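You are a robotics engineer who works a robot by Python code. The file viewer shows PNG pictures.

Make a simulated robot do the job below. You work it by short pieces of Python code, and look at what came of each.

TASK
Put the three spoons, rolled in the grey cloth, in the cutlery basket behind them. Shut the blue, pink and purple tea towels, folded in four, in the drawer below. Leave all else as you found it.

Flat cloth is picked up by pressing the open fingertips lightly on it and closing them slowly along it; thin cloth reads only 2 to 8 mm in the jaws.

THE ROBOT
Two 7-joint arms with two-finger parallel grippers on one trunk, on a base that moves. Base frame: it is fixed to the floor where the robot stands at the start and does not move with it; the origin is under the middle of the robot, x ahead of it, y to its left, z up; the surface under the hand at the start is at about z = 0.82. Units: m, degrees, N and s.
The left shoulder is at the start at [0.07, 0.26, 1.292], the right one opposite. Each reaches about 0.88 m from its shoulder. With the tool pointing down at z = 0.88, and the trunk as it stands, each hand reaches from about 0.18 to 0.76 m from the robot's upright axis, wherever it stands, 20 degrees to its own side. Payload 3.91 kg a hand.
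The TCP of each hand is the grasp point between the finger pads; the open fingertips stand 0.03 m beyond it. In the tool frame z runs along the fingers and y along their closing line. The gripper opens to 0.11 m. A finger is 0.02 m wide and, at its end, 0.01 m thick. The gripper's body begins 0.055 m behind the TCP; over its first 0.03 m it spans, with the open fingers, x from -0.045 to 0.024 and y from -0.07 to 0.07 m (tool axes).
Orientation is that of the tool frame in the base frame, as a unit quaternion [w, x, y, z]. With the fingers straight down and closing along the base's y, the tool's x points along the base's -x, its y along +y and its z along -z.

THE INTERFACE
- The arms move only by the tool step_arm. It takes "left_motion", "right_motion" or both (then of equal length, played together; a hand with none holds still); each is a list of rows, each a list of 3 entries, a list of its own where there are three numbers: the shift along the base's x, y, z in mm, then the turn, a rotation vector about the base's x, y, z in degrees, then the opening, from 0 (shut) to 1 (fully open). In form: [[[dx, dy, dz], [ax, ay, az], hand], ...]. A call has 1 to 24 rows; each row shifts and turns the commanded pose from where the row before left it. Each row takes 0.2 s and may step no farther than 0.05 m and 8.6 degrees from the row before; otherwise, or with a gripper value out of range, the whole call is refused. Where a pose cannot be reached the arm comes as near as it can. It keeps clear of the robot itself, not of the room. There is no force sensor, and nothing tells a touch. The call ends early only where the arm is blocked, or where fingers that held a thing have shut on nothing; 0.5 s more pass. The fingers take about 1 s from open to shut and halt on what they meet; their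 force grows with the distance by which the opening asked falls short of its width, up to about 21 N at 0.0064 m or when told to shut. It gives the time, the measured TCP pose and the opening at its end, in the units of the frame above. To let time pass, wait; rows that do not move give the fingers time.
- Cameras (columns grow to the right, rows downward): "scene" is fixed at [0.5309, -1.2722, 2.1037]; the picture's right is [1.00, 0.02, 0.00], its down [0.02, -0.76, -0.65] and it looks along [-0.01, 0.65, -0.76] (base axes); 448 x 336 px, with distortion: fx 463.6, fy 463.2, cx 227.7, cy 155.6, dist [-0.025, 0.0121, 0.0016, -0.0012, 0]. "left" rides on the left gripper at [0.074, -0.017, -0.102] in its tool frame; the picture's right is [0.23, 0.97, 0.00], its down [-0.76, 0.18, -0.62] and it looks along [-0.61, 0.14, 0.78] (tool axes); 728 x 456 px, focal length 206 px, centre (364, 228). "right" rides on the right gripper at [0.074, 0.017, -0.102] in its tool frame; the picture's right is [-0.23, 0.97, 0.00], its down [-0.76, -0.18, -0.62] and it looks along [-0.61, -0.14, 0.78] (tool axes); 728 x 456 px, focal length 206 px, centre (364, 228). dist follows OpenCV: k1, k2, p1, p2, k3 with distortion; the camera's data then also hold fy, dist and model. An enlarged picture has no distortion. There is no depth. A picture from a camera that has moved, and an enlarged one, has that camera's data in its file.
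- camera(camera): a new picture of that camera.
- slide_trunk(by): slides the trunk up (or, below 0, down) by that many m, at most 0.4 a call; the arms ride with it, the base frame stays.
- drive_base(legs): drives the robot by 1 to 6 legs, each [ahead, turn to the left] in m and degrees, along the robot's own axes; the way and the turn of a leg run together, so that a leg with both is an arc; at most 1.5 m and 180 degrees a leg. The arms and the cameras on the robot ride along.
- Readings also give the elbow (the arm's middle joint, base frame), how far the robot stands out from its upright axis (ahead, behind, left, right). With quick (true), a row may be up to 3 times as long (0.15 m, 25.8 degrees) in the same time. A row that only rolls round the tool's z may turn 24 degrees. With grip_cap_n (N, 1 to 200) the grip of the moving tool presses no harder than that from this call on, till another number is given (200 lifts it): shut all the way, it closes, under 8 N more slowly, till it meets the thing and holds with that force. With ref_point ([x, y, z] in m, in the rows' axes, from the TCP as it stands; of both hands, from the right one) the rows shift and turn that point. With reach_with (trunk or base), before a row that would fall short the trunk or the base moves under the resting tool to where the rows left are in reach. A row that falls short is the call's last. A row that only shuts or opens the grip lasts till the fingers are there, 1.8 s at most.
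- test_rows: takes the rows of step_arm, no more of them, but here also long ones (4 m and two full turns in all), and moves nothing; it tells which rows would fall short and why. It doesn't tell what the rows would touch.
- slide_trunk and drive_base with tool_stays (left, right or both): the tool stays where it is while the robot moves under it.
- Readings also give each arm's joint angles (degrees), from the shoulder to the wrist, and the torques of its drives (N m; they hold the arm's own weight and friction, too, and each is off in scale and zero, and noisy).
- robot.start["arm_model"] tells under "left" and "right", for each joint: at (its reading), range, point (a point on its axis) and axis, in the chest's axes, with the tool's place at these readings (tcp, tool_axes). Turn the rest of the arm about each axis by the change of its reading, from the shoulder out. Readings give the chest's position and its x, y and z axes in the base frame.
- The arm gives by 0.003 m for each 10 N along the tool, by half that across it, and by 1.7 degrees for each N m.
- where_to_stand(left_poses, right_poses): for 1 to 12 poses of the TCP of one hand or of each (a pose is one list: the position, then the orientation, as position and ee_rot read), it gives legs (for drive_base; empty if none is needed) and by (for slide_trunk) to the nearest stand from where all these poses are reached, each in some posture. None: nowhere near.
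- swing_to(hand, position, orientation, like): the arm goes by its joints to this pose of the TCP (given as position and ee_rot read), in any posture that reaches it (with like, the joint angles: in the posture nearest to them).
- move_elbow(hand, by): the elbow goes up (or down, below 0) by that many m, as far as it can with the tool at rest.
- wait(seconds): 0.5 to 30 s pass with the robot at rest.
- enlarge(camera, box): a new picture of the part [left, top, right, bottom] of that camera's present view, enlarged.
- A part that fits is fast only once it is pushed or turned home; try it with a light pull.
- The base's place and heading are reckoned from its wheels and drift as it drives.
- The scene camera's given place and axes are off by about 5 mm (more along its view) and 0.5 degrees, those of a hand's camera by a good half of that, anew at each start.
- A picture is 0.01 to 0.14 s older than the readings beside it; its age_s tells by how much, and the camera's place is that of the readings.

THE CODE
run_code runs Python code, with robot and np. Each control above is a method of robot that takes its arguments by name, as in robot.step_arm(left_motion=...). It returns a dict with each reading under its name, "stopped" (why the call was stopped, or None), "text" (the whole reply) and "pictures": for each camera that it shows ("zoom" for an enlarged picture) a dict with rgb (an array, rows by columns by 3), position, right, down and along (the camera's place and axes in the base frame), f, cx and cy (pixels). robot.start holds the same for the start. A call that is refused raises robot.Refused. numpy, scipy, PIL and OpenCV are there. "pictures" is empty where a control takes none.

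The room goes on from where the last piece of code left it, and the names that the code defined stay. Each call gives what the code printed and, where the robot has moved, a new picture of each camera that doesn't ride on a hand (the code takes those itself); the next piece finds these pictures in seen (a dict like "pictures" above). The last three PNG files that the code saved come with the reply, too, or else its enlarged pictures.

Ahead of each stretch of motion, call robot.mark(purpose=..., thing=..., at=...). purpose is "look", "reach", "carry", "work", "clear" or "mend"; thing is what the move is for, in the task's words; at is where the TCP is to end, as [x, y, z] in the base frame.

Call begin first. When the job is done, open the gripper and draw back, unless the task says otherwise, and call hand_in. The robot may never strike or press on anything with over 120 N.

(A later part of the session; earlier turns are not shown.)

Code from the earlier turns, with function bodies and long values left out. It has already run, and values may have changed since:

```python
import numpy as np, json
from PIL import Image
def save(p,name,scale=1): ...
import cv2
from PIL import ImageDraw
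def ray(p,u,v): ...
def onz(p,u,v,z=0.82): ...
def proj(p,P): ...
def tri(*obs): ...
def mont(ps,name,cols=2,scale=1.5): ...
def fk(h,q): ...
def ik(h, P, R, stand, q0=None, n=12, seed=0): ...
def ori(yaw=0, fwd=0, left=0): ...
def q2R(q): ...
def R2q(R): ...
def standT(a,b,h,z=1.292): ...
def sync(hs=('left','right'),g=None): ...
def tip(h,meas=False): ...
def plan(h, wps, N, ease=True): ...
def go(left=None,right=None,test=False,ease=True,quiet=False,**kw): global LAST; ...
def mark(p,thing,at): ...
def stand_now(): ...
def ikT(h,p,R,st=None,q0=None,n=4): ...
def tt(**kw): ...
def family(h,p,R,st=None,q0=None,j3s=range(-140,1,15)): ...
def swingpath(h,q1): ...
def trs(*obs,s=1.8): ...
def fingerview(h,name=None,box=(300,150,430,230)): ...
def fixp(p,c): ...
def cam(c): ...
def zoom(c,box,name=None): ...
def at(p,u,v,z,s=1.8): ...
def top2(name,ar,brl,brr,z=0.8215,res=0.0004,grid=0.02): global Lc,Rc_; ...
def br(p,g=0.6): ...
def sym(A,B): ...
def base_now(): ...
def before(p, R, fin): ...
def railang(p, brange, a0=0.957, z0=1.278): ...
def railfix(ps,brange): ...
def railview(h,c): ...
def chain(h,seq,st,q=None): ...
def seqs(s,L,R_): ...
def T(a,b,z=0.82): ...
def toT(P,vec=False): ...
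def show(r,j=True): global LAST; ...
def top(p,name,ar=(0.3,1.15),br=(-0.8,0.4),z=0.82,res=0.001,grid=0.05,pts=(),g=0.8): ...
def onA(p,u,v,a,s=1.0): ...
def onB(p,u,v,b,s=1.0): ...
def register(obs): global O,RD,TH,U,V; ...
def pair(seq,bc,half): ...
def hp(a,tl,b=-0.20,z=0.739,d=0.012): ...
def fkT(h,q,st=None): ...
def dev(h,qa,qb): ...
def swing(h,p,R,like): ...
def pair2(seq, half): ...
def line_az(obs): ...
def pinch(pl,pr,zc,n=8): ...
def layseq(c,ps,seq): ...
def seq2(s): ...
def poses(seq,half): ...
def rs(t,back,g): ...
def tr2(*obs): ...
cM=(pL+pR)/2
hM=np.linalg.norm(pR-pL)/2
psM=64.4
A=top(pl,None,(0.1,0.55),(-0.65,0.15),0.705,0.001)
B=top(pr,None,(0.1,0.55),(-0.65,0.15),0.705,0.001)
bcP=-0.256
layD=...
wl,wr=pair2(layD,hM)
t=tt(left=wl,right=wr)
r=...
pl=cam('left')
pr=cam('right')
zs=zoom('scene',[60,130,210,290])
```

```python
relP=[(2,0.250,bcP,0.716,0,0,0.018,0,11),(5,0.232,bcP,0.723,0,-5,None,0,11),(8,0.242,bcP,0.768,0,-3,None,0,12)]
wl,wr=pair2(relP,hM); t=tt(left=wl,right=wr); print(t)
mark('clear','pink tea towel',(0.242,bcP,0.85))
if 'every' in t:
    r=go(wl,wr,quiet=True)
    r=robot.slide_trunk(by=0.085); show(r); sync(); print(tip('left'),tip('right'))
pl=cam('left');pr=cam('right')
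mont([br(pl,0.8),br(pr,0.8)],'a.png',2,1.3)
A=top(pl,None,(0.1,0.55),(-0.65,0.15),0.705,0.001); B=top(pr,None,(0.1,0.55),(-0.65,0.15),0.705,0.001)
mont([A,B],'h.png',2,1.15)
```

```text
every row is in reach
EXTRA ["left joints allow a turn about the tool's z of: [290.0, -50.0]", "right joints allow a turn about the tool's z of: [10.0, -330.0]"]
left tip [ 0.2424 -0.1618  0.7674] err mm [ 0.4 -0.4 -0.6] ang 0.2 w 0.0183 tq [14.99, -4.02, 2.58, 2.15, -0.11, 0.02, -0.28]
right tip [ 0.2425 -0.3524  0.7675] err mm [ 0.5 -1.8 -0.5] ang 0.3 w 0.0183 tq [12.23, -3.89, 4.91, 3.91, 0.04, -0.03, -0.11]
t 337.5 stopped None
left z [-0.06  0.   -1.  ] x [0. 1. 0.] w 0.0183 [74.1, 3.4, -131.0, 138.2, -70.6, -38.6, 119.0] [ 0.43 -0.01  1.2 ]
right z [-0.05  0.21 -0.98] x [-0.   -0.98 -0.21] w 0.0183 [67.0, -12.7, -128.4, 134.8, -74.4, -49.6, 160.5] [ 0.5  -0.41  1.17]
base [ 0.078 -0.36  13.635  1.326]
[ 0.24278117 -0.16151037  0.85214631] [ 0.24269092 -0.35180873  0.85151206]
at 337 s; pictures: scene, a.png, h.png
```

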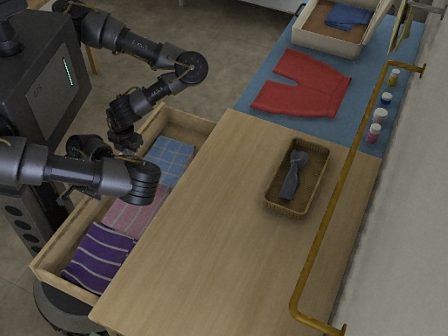

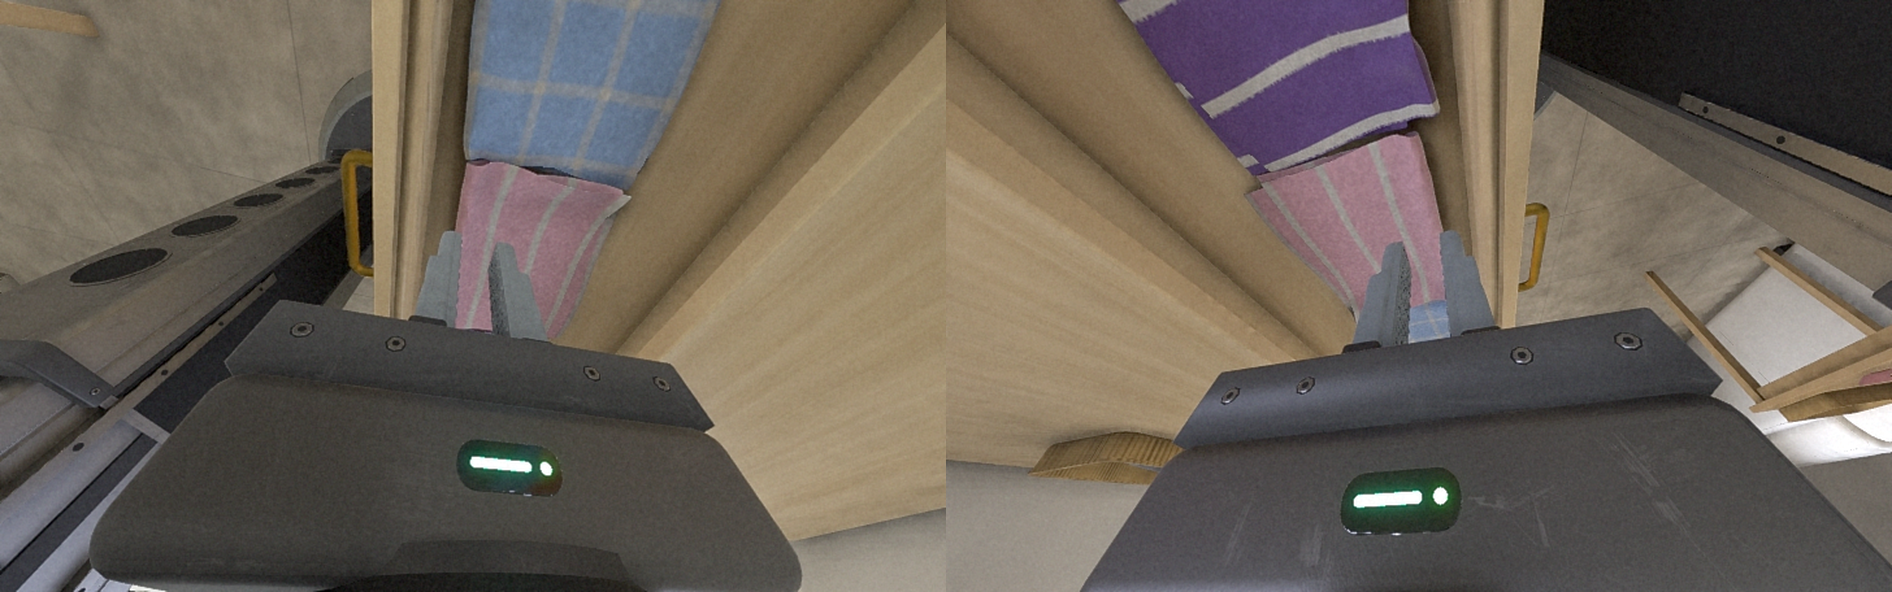

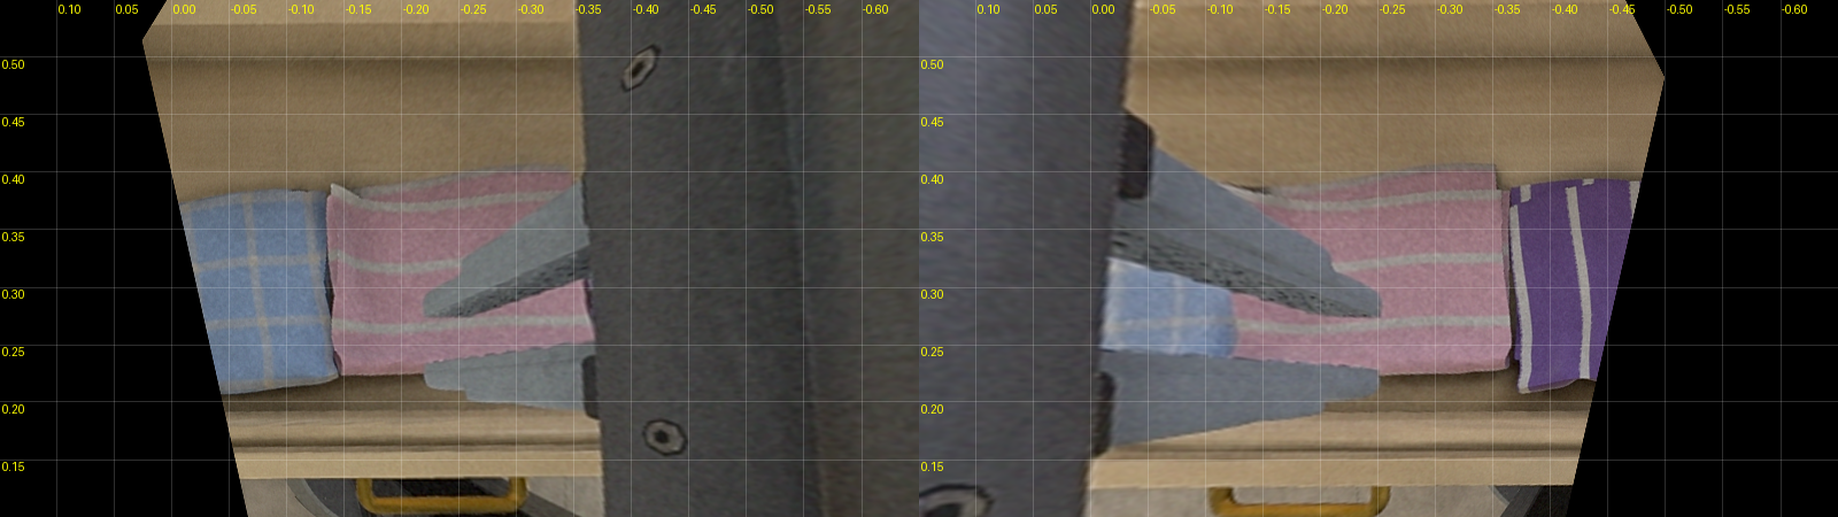

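```python
print('handle',tr2((pl,349,160,1.3),(pr,1533-946,282,1.3)),tr2((pl,354,266,1.3),(pr,1542-946,211,1.3)))
print('bar',at(pl,350,210,0.739,1.3),at(pr,1538-946,245,0.739,1.3))
print('legs',at(pr,1648-946,273,0.0,1.3),at(pr,1757-946,250,0.0,1.3),at(pl,95,25,0,1.3))
print('table edge',at(pl,900,72,0.82,1.3),at(pl,640,355,0.82,1.3))
fl=top(seen['scene'],None,(-1.0,1.1),(-0.9,1.4),0.0,0.003,0.2); mont([fl],'i.png',1,1.0)
for s2 in ((-0.117,-0.407,13.6,1.326),(-0.137,-0.412,13.6,1.326)):
    for t0 in (20,35):
        print(s2,t0)
        chain('left',[(0,(0.06,-0.21,0.83),ori(-90,8)),(1,hp(0.124,t0,-0.215,d=-0.04),ori(-90,t0)),(2,hp(0.124,t0,-0.215),ori(-90,t0)),(3,hp(0.27,38,-0.215),ori(-90,38)),(4,hp(0.412,40,-0.215),ori(-90,40)),(5,hp(0.412,40,-0.215,d=-0.08),ori(-90,40))],standT(*s2))
```

```text
handle (array([ 0.1232, -0.1628,  0.7384]), [0.0023, 0.0023]) (array([ 0.1242, -0.2723,  0.7382]), [0.0009, 0.0009])
bar [ 0.1245 -0.2072  0.739 ] [ 0.1222 -0.2271  0.739 ]
legs [-0.926   0.9279  0.    ] [-1.5033  0.93    0.    ] [-0.8735 -0.2007  0.    ]
table edge [ 0.4069 -0.0415  0.82  ] [ 0.4114 -0.2396  0.82  ]
(-0.117, -0.407, 13.6, 1.326) 20
   left 0 [72, -9, -145, 137, -73, -55, 137] 0.0 2
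   left 1 [62, -1, -141, 123, -78, -67, 125] 0.0 6
   left 2 [54, 17, -129, 113, -44, -69, 69] 0.0 18
   left 3 [49, 22, -123, 98, 15, -65, 6] 0.0 24
   left 4 [39, 17, -87, 76, -1, -50, -12] 0.0 40
   left 5 [33, 25, -81, 100, 2, -66, -21] 0.0 44
(-0.117, -0.407, 13.6, 1.326) 35
   left 0 [72, -9, -145, 137, -73, -55, 137] 0.0 2
   left 1 [45, 18, -126, 121, -59, -97, 81] 0.0 18
   left 2 [55, 1, -147, 110, -57, -86, 104] 0.0 0
   left 3 [61, 12, -140, 99, 0, -67, 39] 0.0 7
   left 4 [51, 15, -108, 76, -6, -49, 13] 0.0 38
   left 5 [54, 24, -106, 100, -13, -65, 17] 0.0 41
(-0.137, -0.412, 13.6, 1.326) 20
   left 0 [73, -2, -140, 135, -70, -53, 125] 0.0 7
   left 1 [62, 8, -132, 121, -72, -67, 106] 0.0 12
   left 2 [53, 20, -123, 111, -41, -67, 60] 0.0 24
   left 3 [48, 23, -118, 96, 10, -63, 6] 0.0 29
   left 4 [43, 16, -91, 71, -5, -47, -5] 0.0 39
   left 5 [41, 25, -86, 97, -8, -63, -6] 0.0 47
(-0.137, -0.412, 13.6, 1.326) 35
   left 0 [73, -2, -140, 135, -70, -53, 125] 0.0 7
   left 1 [49, 17, -129, 120, -59, -93, 84] 0.0 18
   left 2 [57, 0, -147, 108, -61, -83, 109] 0.46 0
   left 3 [57, 18, -130, 96, 3, -64, 24] 0.01 17
   left 4 [49, 15, -101, 71, -7, -46, 7] 0.0 38
   left 5 [53, 23, -102, 97, -15, -62, 15] 0.0 45
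at 337 s; pictures: i.png
```

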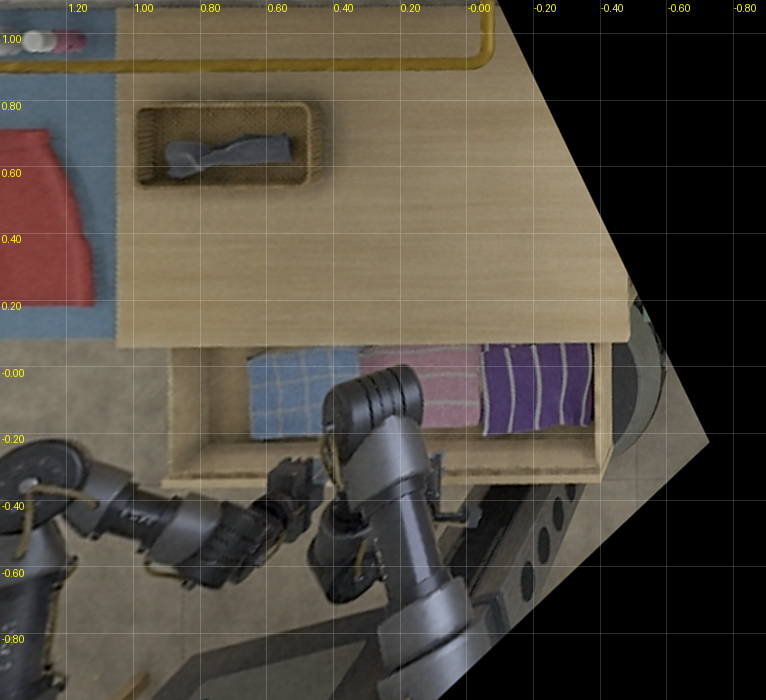

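```python
mark('reach','drawer',hp(0.124,20,-0.215))
r=robot.drive_base(legs=[[-0.22,0.0]]); show(r); sync(); print(tip('left'),tip('right'))
pl=cam('left');pr=cam('right')
mont([br(pl,0.8),br(pr,0.8)],'a.png',2,1.3)
zs=zoom('scene',[40,100,230,310]); mont([br(zs,0.8)],'f.png',1,2.2)
```

```text
t 339.3 stopped None
left z [-0.06 -0.   -1.  ] x [ 0.  1. -0.] w 0.0183 [74.1, 3.3, -131.0, 138.3, -70.7, -38.6, 119.1] [ 0.23 -0.06  1.2 ]
right z [-0.06  0.21 -0.98] x [-0.   -0.98 -0.21] w 0.0183 [67.1, -12.6, -128.4, 135.0, -74.5, -49.6, 160.5] [ 0.29 -0.47  1.17]
base [-0.126 -0.41  14.135  1.326]
[ 0.03853954 -0.21224443  0.85194996] [ 0.03833299 -0.40236227  0.8516216 ]
at 339 s; pictures: scene, a.png, f.png
```

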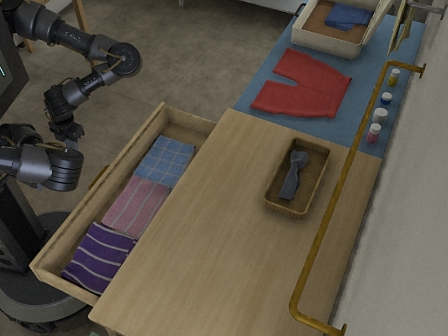

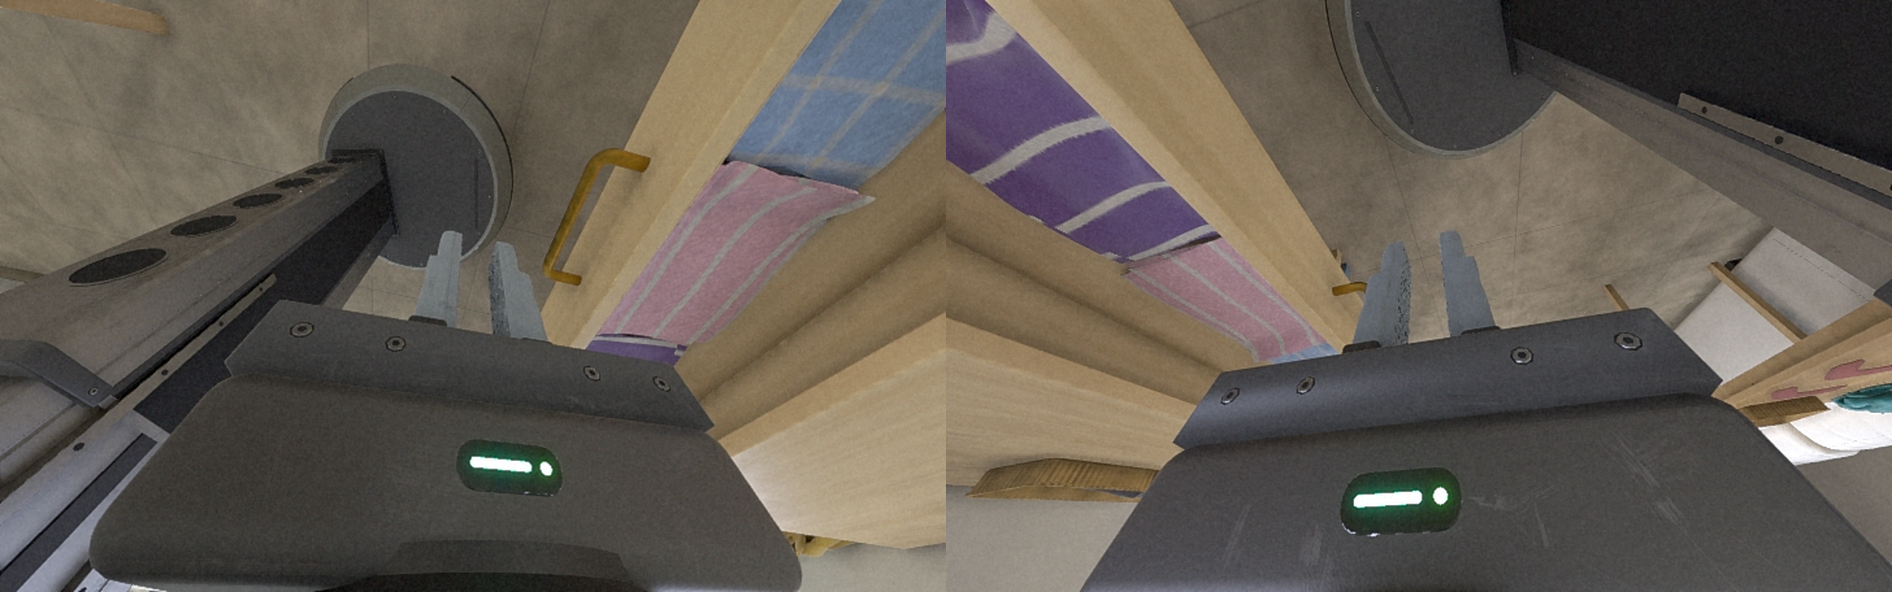

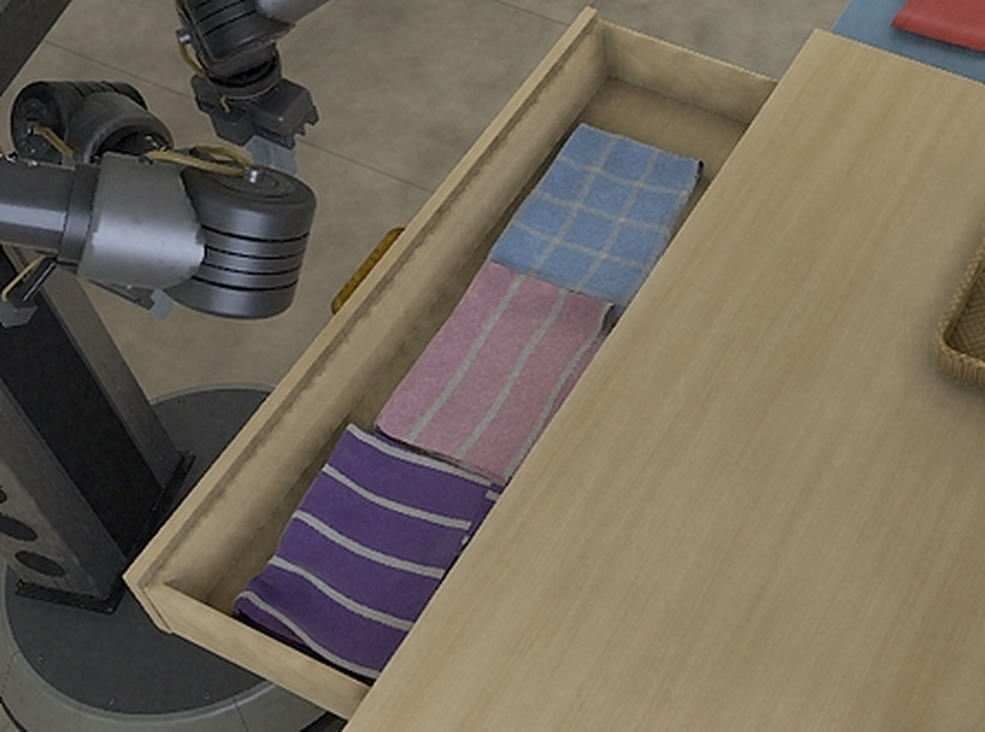

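```python
h1=at(pl,590,178,0.738,1.3); h2=at(pl,552,255,0.738,1.3); print(h1,h2, at(pl,645,163,0.738,1.3),at(pl,579,281,0.738,1.3),at(pr,1334-946,290,0.738,1.3))
print('panel top outer',at(pl,765,0,0.793,1.3),at(pl,565,343,0.793,1.3))
print('table edge', at(pl,945,330,0.82,1.3),at(pl,733,457,0.82,1.3),at(pr,0,343,0.82,1.3),at(pr,1185-946,418,0.82,1.3))
aH=(h1[0]+h2[0])/2; bH=-0.215
reachH=[(5,hp(aH-0.012,12,bH,0.738,-0.062),ori(-90,12),0.028),(9,hp(aH,18,bH,0.738,-0.03),ori(-90,18),0.028)]
print(aH,tt(left=reachH+[(12,hp(aH,18,bH,0.738),None,None),(18,hp(0.27,33,bH,0.738),ori(-90,33),None),(24,hp(aH+0.29,40,bH,0.738),ori(-90,40),None)]))
```

```text
[ 0.1248 -0.1778  0.738 ] [ 0.1235 -0.2547  0.738 ] [ 0.162  -0.1568  0.738 ] [ 0.1642 -0.277   0.738 ] [ 0.1637 -0.2806  0.738 ]
panel top outer [ 0.1437 -0.0782  0.793 ] [ 0.1552 -0.3199  0.793 ]
table edge [ 0.4011 -0.2008  0.82  ] [ 0.431  -0.4308  0.82  ] [ 0.4201 -0.4004  0.82  ] [ 0.4232 -0.1844  0.82  ]
0.12415 every row is in reach
at 339 s; pictures: scene
```

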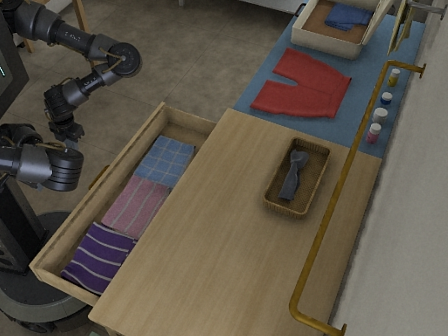

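```python
mark('reach','drawer',hp(aH,18,bH,0.738))
r=go(reachH,None)
pl=cam('left'); zl=zoom('left',[270,90,470,290]); mont([br(pl,0.8),br(zl,0.8)],'a.png',2,1.25)
I=[proj(zl,T(aH,b,0.738)) for b in(-0.17,-0.2)]; print(np.array(I)*1.25+[910,0])
```

```text
EXTRA ["left joints allow a turn about the tool's z of: [280.0, -90.0]"]
t 341.6 stopped None
left z [ 0.31  0.   -0.95] x [0. 1. 0.] w 0.0291 [60.5, 9.8, -130.7, 119.9, -67.4, -65.2, 99.0] [ 0.18 -0.03  1.12]
right z [-0.06  0.21 -0.98] x [-0.01 -0.98 -0.21] w 0.0183 [67.2, -12.8, -128.4, 135.1, -74.5, -49.5, 160.8] [ 0.29 -0.46  1.17]
base [-0.128 -0.411 14.135  1.325]
left tip [ 0.1133 -0.2154  0.7669] err mm [-1.6 -0.4  0.4] ang 0.2 w 0.0291 tq [13.82, -2.32, 3.76, 2.49, -0.12, -0.55, -0.34]
[[1399.72756767   85.61741374]
 [1370.16859926  200.43727709]]
at 342 s; pictures: scene, a.png
```

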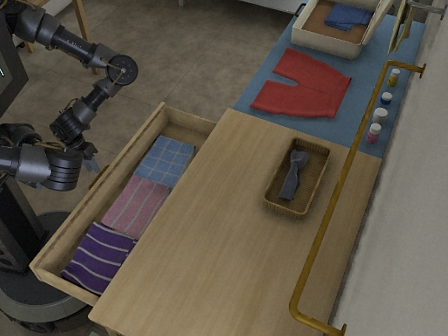

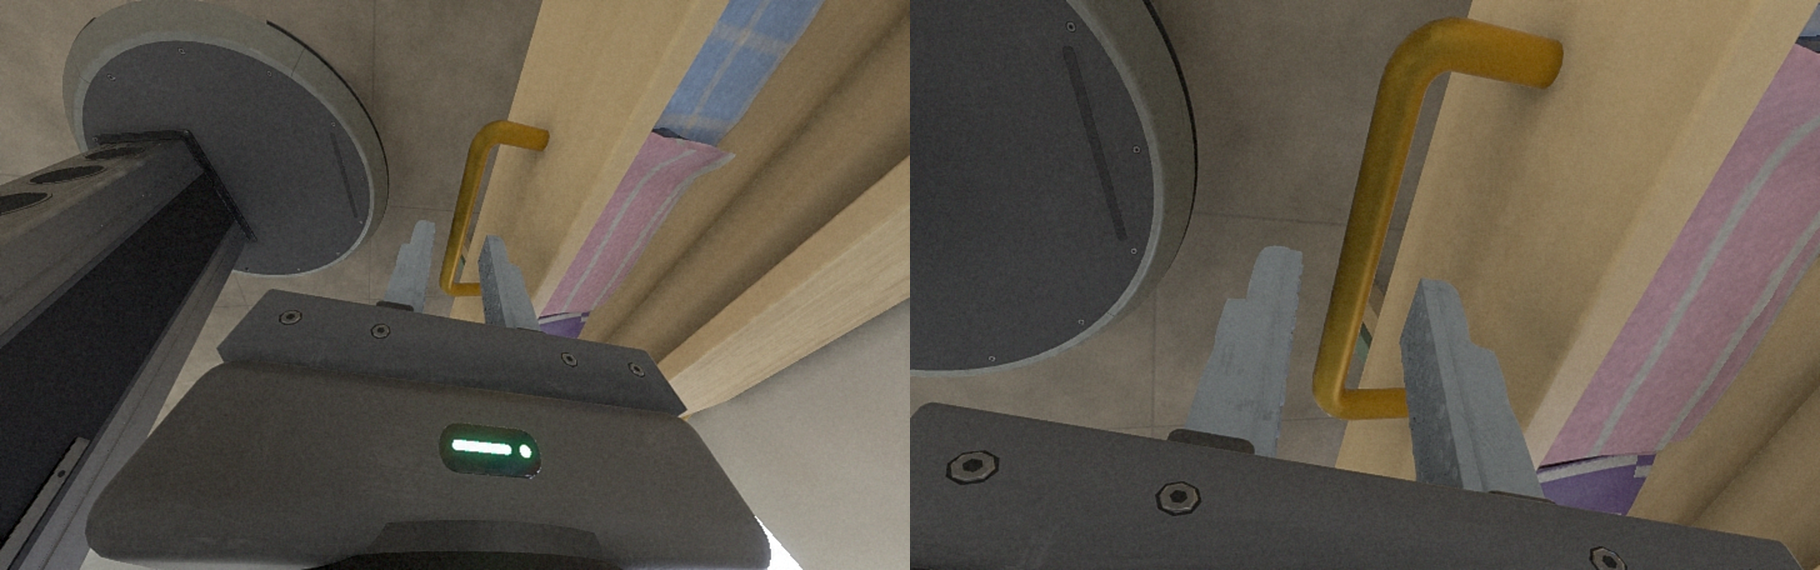

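```python
aH=0.125
r=go([(4,hp(aH,18,bH,0.738),None,None),(8,hp(aH+0.0003,18,bH,0.738),None,0.0),(9,hp(aH+0.0005,18,bH,0.738),None,0.0)],None,quiet=True)
if r['left_grip_width']>0.007:
    mark('work','drawer',hp(0.413,38,bH,0.738))
    r=go([(3,hp(0.14,19,bH,0.738),ori(-90,19),None),(12,hp(0.275,31,bH,0.738),ori(-90,31),None),(19,hp(0.372,38,bH,0.738),ori(-90,38),None),(22,hp(0.392,38,bH,0.738),ori(-90,38),None)],None)
pl=cam('left'); mont([br(pl,0.8)],'a.png',1,1.8)
```

```text
EXTRA ["left joints allow a turn about the tool's z of: [260.0, -300.0]"]
left tip [ 0.1284 -0.2153  0.7273] err mm [-0.8 -0.3  0.7] ang 0.8 w 0.0117 tq [12.79, -0.87, 2.16, 2.94, -0.37, 0.0, -0.57]
EXTRA ["left joints allow a turn about the tool's z of: [230.0, -260.0]"]
t 349.2 stopped None
left z [ 0.62  0.01 -0.79] x [-0.01  1.    0.  ] w 0.0117 [61.1, 10.5, -124.9, 76.9, -13.3, -47.4, 36.1] [ 0.18 -0.02  1.13]
right z [-0.05  0.21 -0.98] x [-0.   -0.98 -0.21] w 0.0183 [67.0, -12.5, -128.4, 134.9, -74.4, -49.6, 160.2] [ 0.29 -0.47  1.17]
base [-0.128 -0.41  14.135  1.326]
left tip [ 0.3981 -0.2135  0.7287] err mm [-1.3  1.5  0.2] ang 0.7 w 0.0117 tq [21.71, -6.68, 7.78, 1.58, 2.19, -0.02, -0.52]
at 349 s; pictures: scene, a.png
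```

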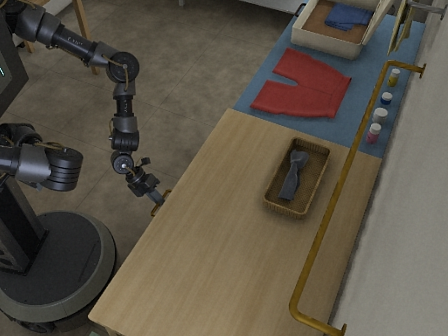

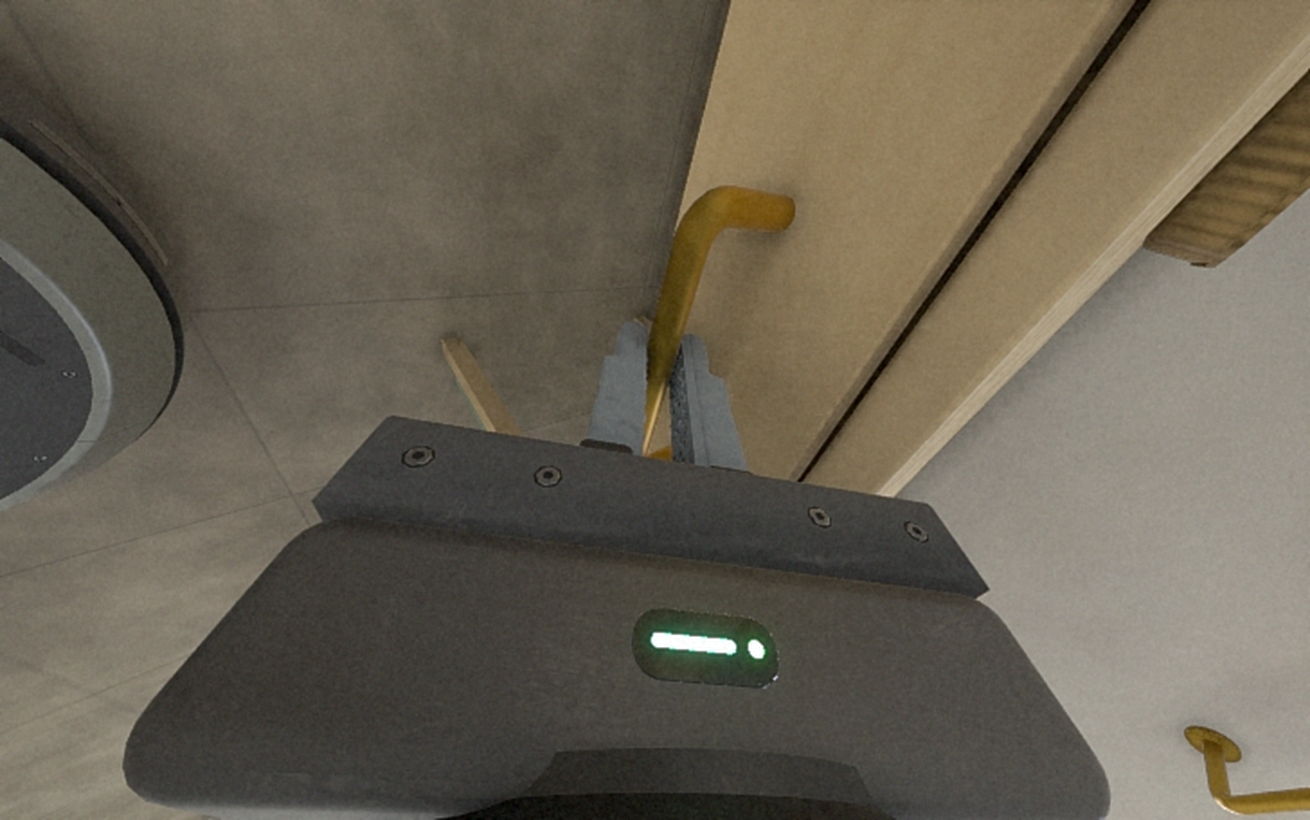

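```python
print('bar',at(pl,678,290,0.738),at(pl,793,211,0.738))
mark('work','drawer',hp(0.415,38,bH,0.738))
r=go([(5,hp(0.411,38,bH,0.738),None,None),(8,hp(0.4165,38,bH,0.738),None,None)],None,quiet=True)
pl=cam('left'); mont([br(pl,0.8)],'a.png',1,1.8)
```

```text
bar [ 0.3894 -0.1827  0.738 ] [ 0.4361 -0.1548  0.738 ]
EXTRA ["left joints allow a turn about the tool's z of: [230.0, -250.0]"]
left tip [ 0.4211 -0.2133  0.7287] err mm [-2.8  1.7  0.2] ang 0.7 w 0.0117 tq [21.41, -7.92, 7.27, 0.56, 2.13, -0.4, -0.42]
at 351 s; pictures: scene, a.png
```

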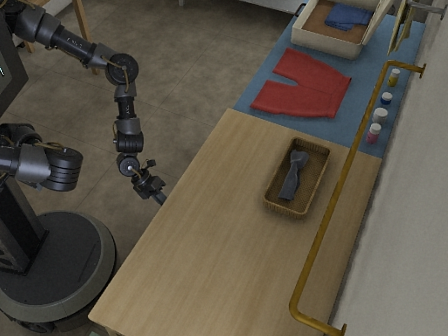

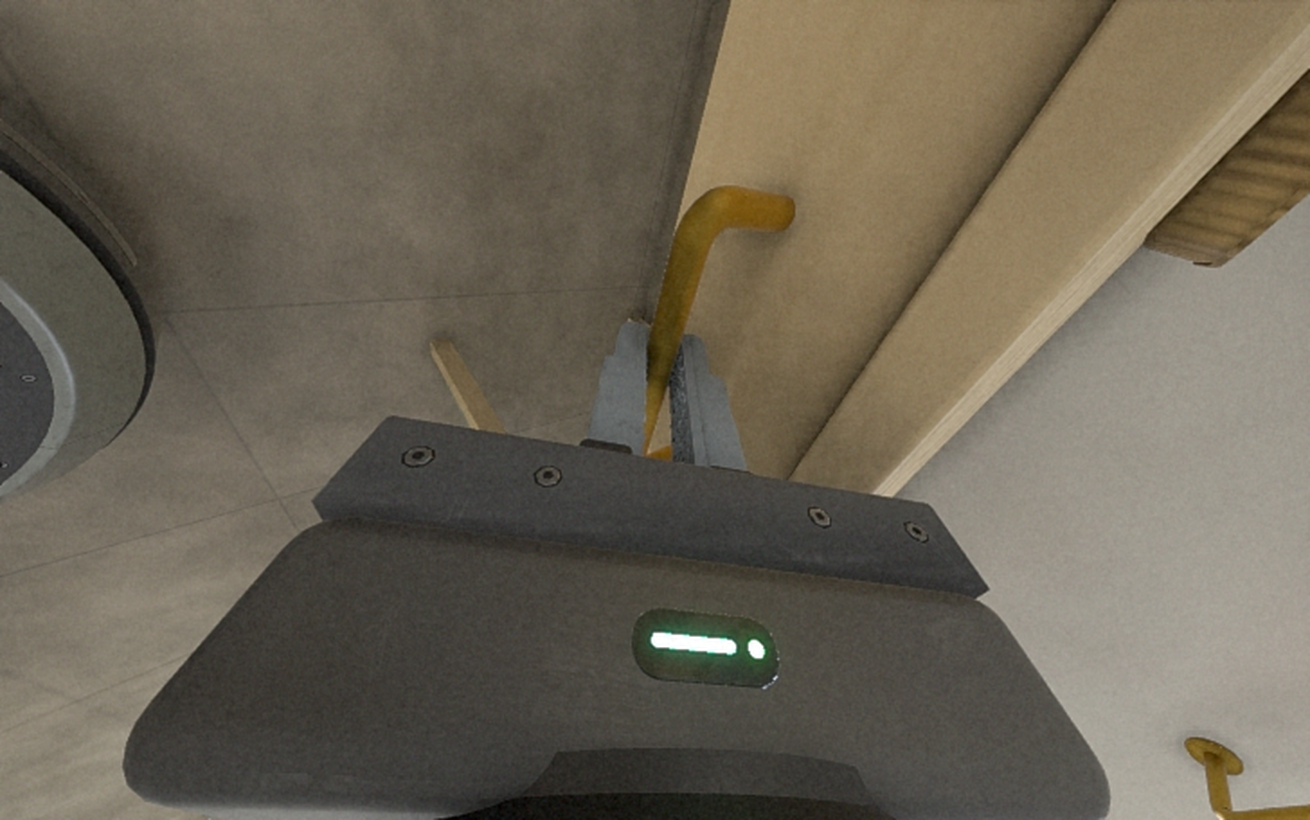

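```python
p0=cam('left')
r=go([(3,hp(0.4195,38,bH,0.738),None,None)],None,quiet=True)
p1=cam('left')
# shift of the table edge in the hand camera tells whether the hand (and drawer) moved
def edge(p):
    g=p['rgb'].astype(float).mean(2); out=[]
    for v in (40,80,120,160,200):
        u0=int(618-(v)*0.70); seg=cv2.GaussianBlur(g,(0,0),0.8)[v-1:v+2,u0-25:u0+25].mean(0); i=int(np.argmin(seg)); y=seg[i-1:i+2]
        out.append(round(u0-25+i+0.5*(y[0]-y[2])/(y[0]-2*y[1]+y[2]),2) if 0<i<49 else None)
    return out
print(edge(p0),edge(p1))
```

```text
EXTRA ["left joints allow a turn about the tool's z of: [230.0, -250.0]"]
left tip [ 0.4211 -0.2133  0.7287] err mm [-5.8  1.7  0.2] ang 0.7 w 0.0117 tq [23.98, -8.15, 8.67, -1.58, 3.02, -0.5, -0.57]
[np.float64(590.47), np.float64(562.96), np.float64(535.6), np.float64(508.31), np.float64(481.23)] [np.float64(590.54), np.float64(562.88), np.float64(535.28), np.float64(508.23), np.float64(481.22)]
at 352 s; pictures: scene
```

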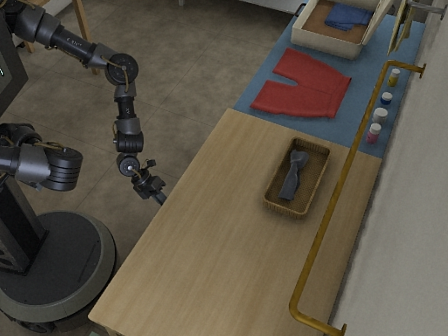

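```python
mark('clear','drawer',(0.22,-0.19,0.90))
wl=[(1,hp(0.4155,38,bH,0.738),None,0.008),(4,hp(0.4145,38,bH,0.738),None,0.029),(5,hp(0.4145,38,bH,0.738,0.011),None,0.029),(10,hp(0.4145,38,bH,0.738,-0.04),None,0.029),(14,(0.32,-0.205,0.825),ori(-90,32),0.06),(20,(0.22,-0.18,0.89),ori(-90,20),0.11)]
pr0=tip('right')
wr=[(10,pr0,None,None),(20,(0.10,-0.46,0.87),ori(90,5,8),0.11)]
t=tt(left=wl,right=wr); print(t)
if 'every' in t: r=go(wl,wr,ease=True)
pl=cam('left');pr=cam('right')
mont([br(pl,0.8),br(pr,0.8)],'a.png',2,1.3)
zs=zoom('scene',[245,130,350,225]); mont([br(zs,0.8)],'f.png',1,2.0)
mont([br(seen['scene'],0.9) if False else br(cam('scene'),0.9),br(robot.start['pictures']['scene'],0.9)],'g.png',2,2.0)
```

```text
every row is in reach
EXTRA ["left joints allow a turn about the tool's z of: [270.0, -70.0]", "right joints allow a turn about the tool's z of: [0.0, -350.0]"]
t 356.1 stopped None
left z [ 0.35  0.   -0.94] x [0. 1. 0.] w 0.1101 [81.2, 16.5, -120.1, 129.7, -72.8, -47.1, 98.8] [0.21 0.02 1.25]
right z [ 0.08  0.14 -0.99] x [ 0.01 -0.99 -0.14] w 0.1101 [82.4, -23.0, -146.3, 142.1, -61.5, -53.4, 172.3] [ 0.29 -0.41  1.26]
base [-0.128 -0.411 14.135  1.326]
left tip [ 0.2185 -0.18    0.8911] err mm [-1.5  0.   1.1] ang 0.4 w 0.1101 tq [17.47, -2.98, 5.08, 0.2, -0.2, -0.39, -0.35]
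right tip [ 0.0989 -0.4596  0.8704] err mm [-1.1  0.4  0.4] ang 0.5 w 0.1101 tq [11.95, -1.49, 3.78, 3.9, -0.28, 0.01, -0.09]
at 356 s; pictures: scene, a.png, f.png, g.png
```

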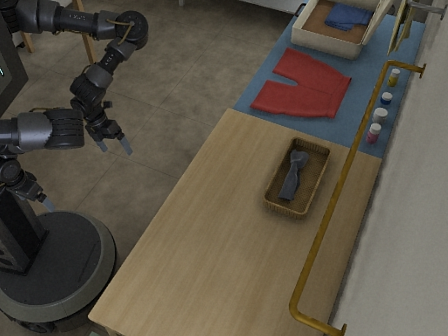

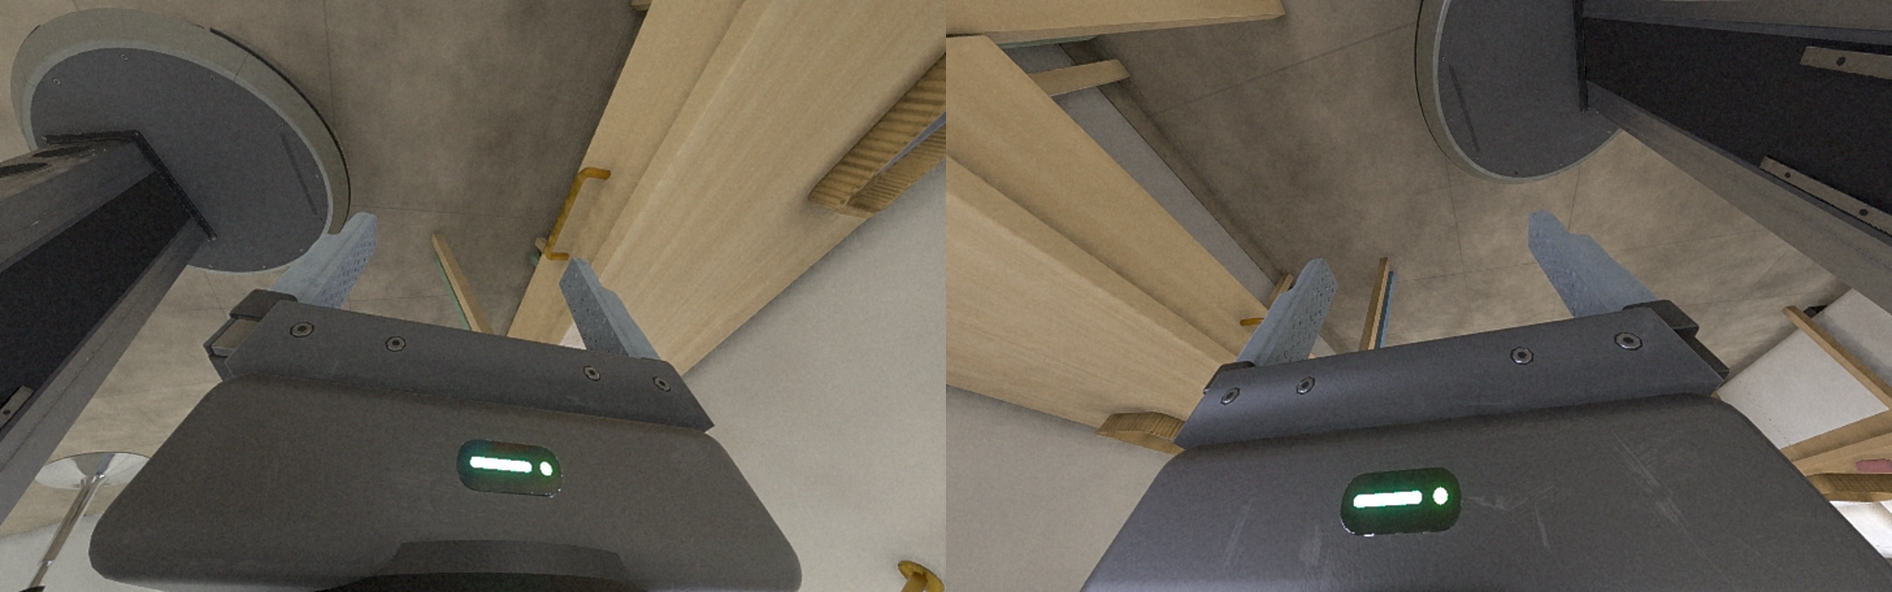

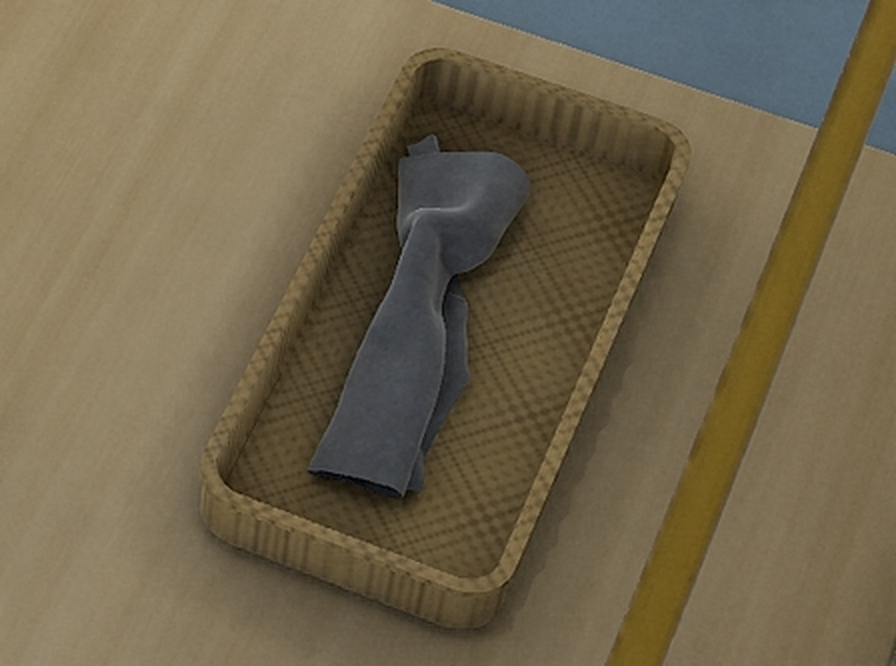

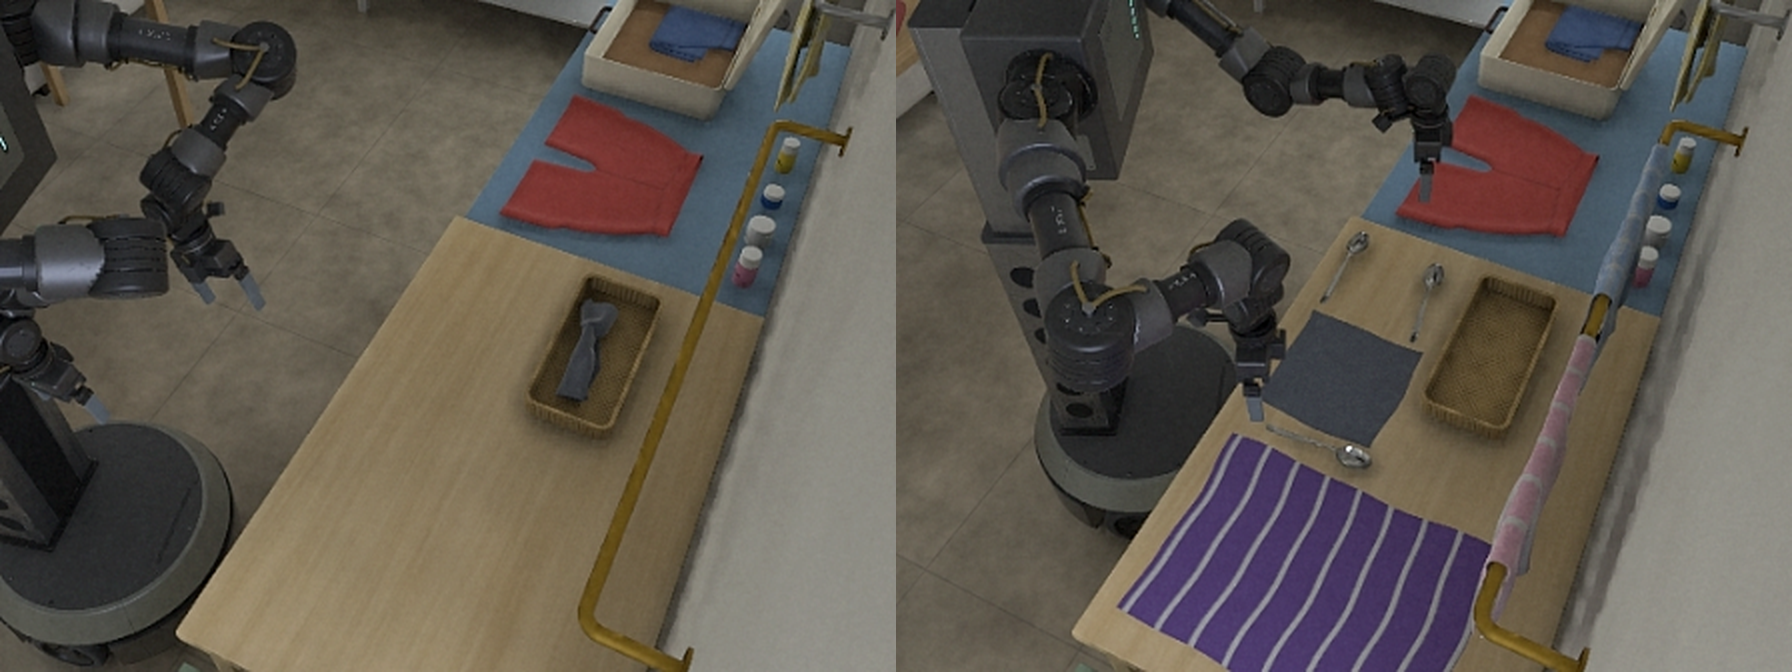

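```python
robot.wait(seconds=1.0)
zl=zoom('left',[380,100,520,230]); o,a1,a2=railang(zl,(-0.235,-0.19),a0=0.4135,z0=0.738) if False else (None,0,0)
print(at(pl,571,203,0.738,1.3),at(pl,558,232,0.738,1.3),at(pl,608,174,0.738,1.3))
I=Image.fromarray(br(zl,0.8)); d=ImageDraw.Draw(I); q=[proj(zl,T(0.4135,b,0.738)) for b in(-0.17,-0.26)]; d.line([tuple(map(float,x)) for x in q],fill=(255,0,0)); mont([np.array(I)],'d.png',1,1.6)
```

```text
[ 0.4148 -0.1949  0.738 ] [ 0.4152 -0.2358  0.738 ] [ 0.4515 -0.1543  0.738 ]
at 357 s; pictures: scene, d.png
```

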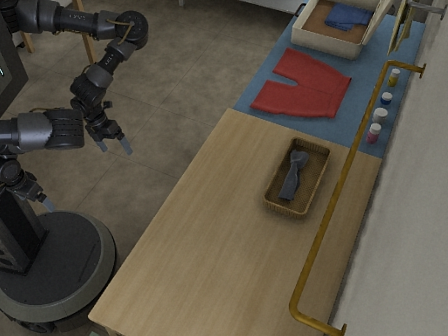

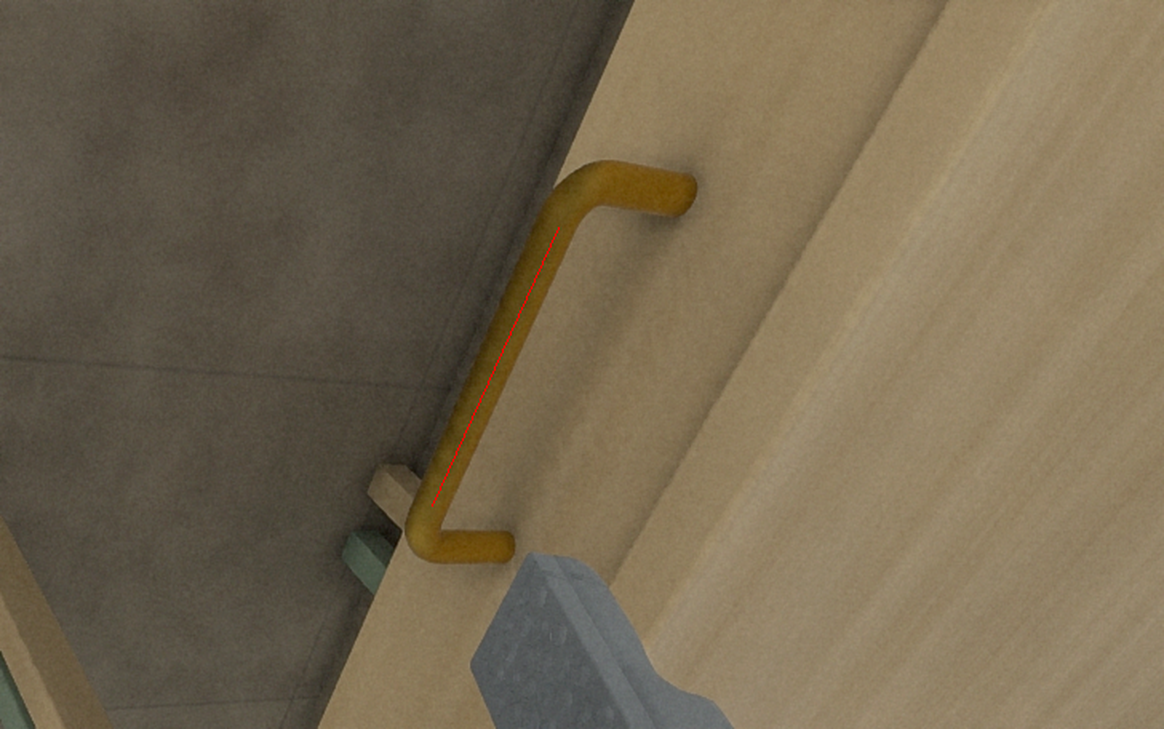

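Request:
hand_in()

```text
Handed in.
```

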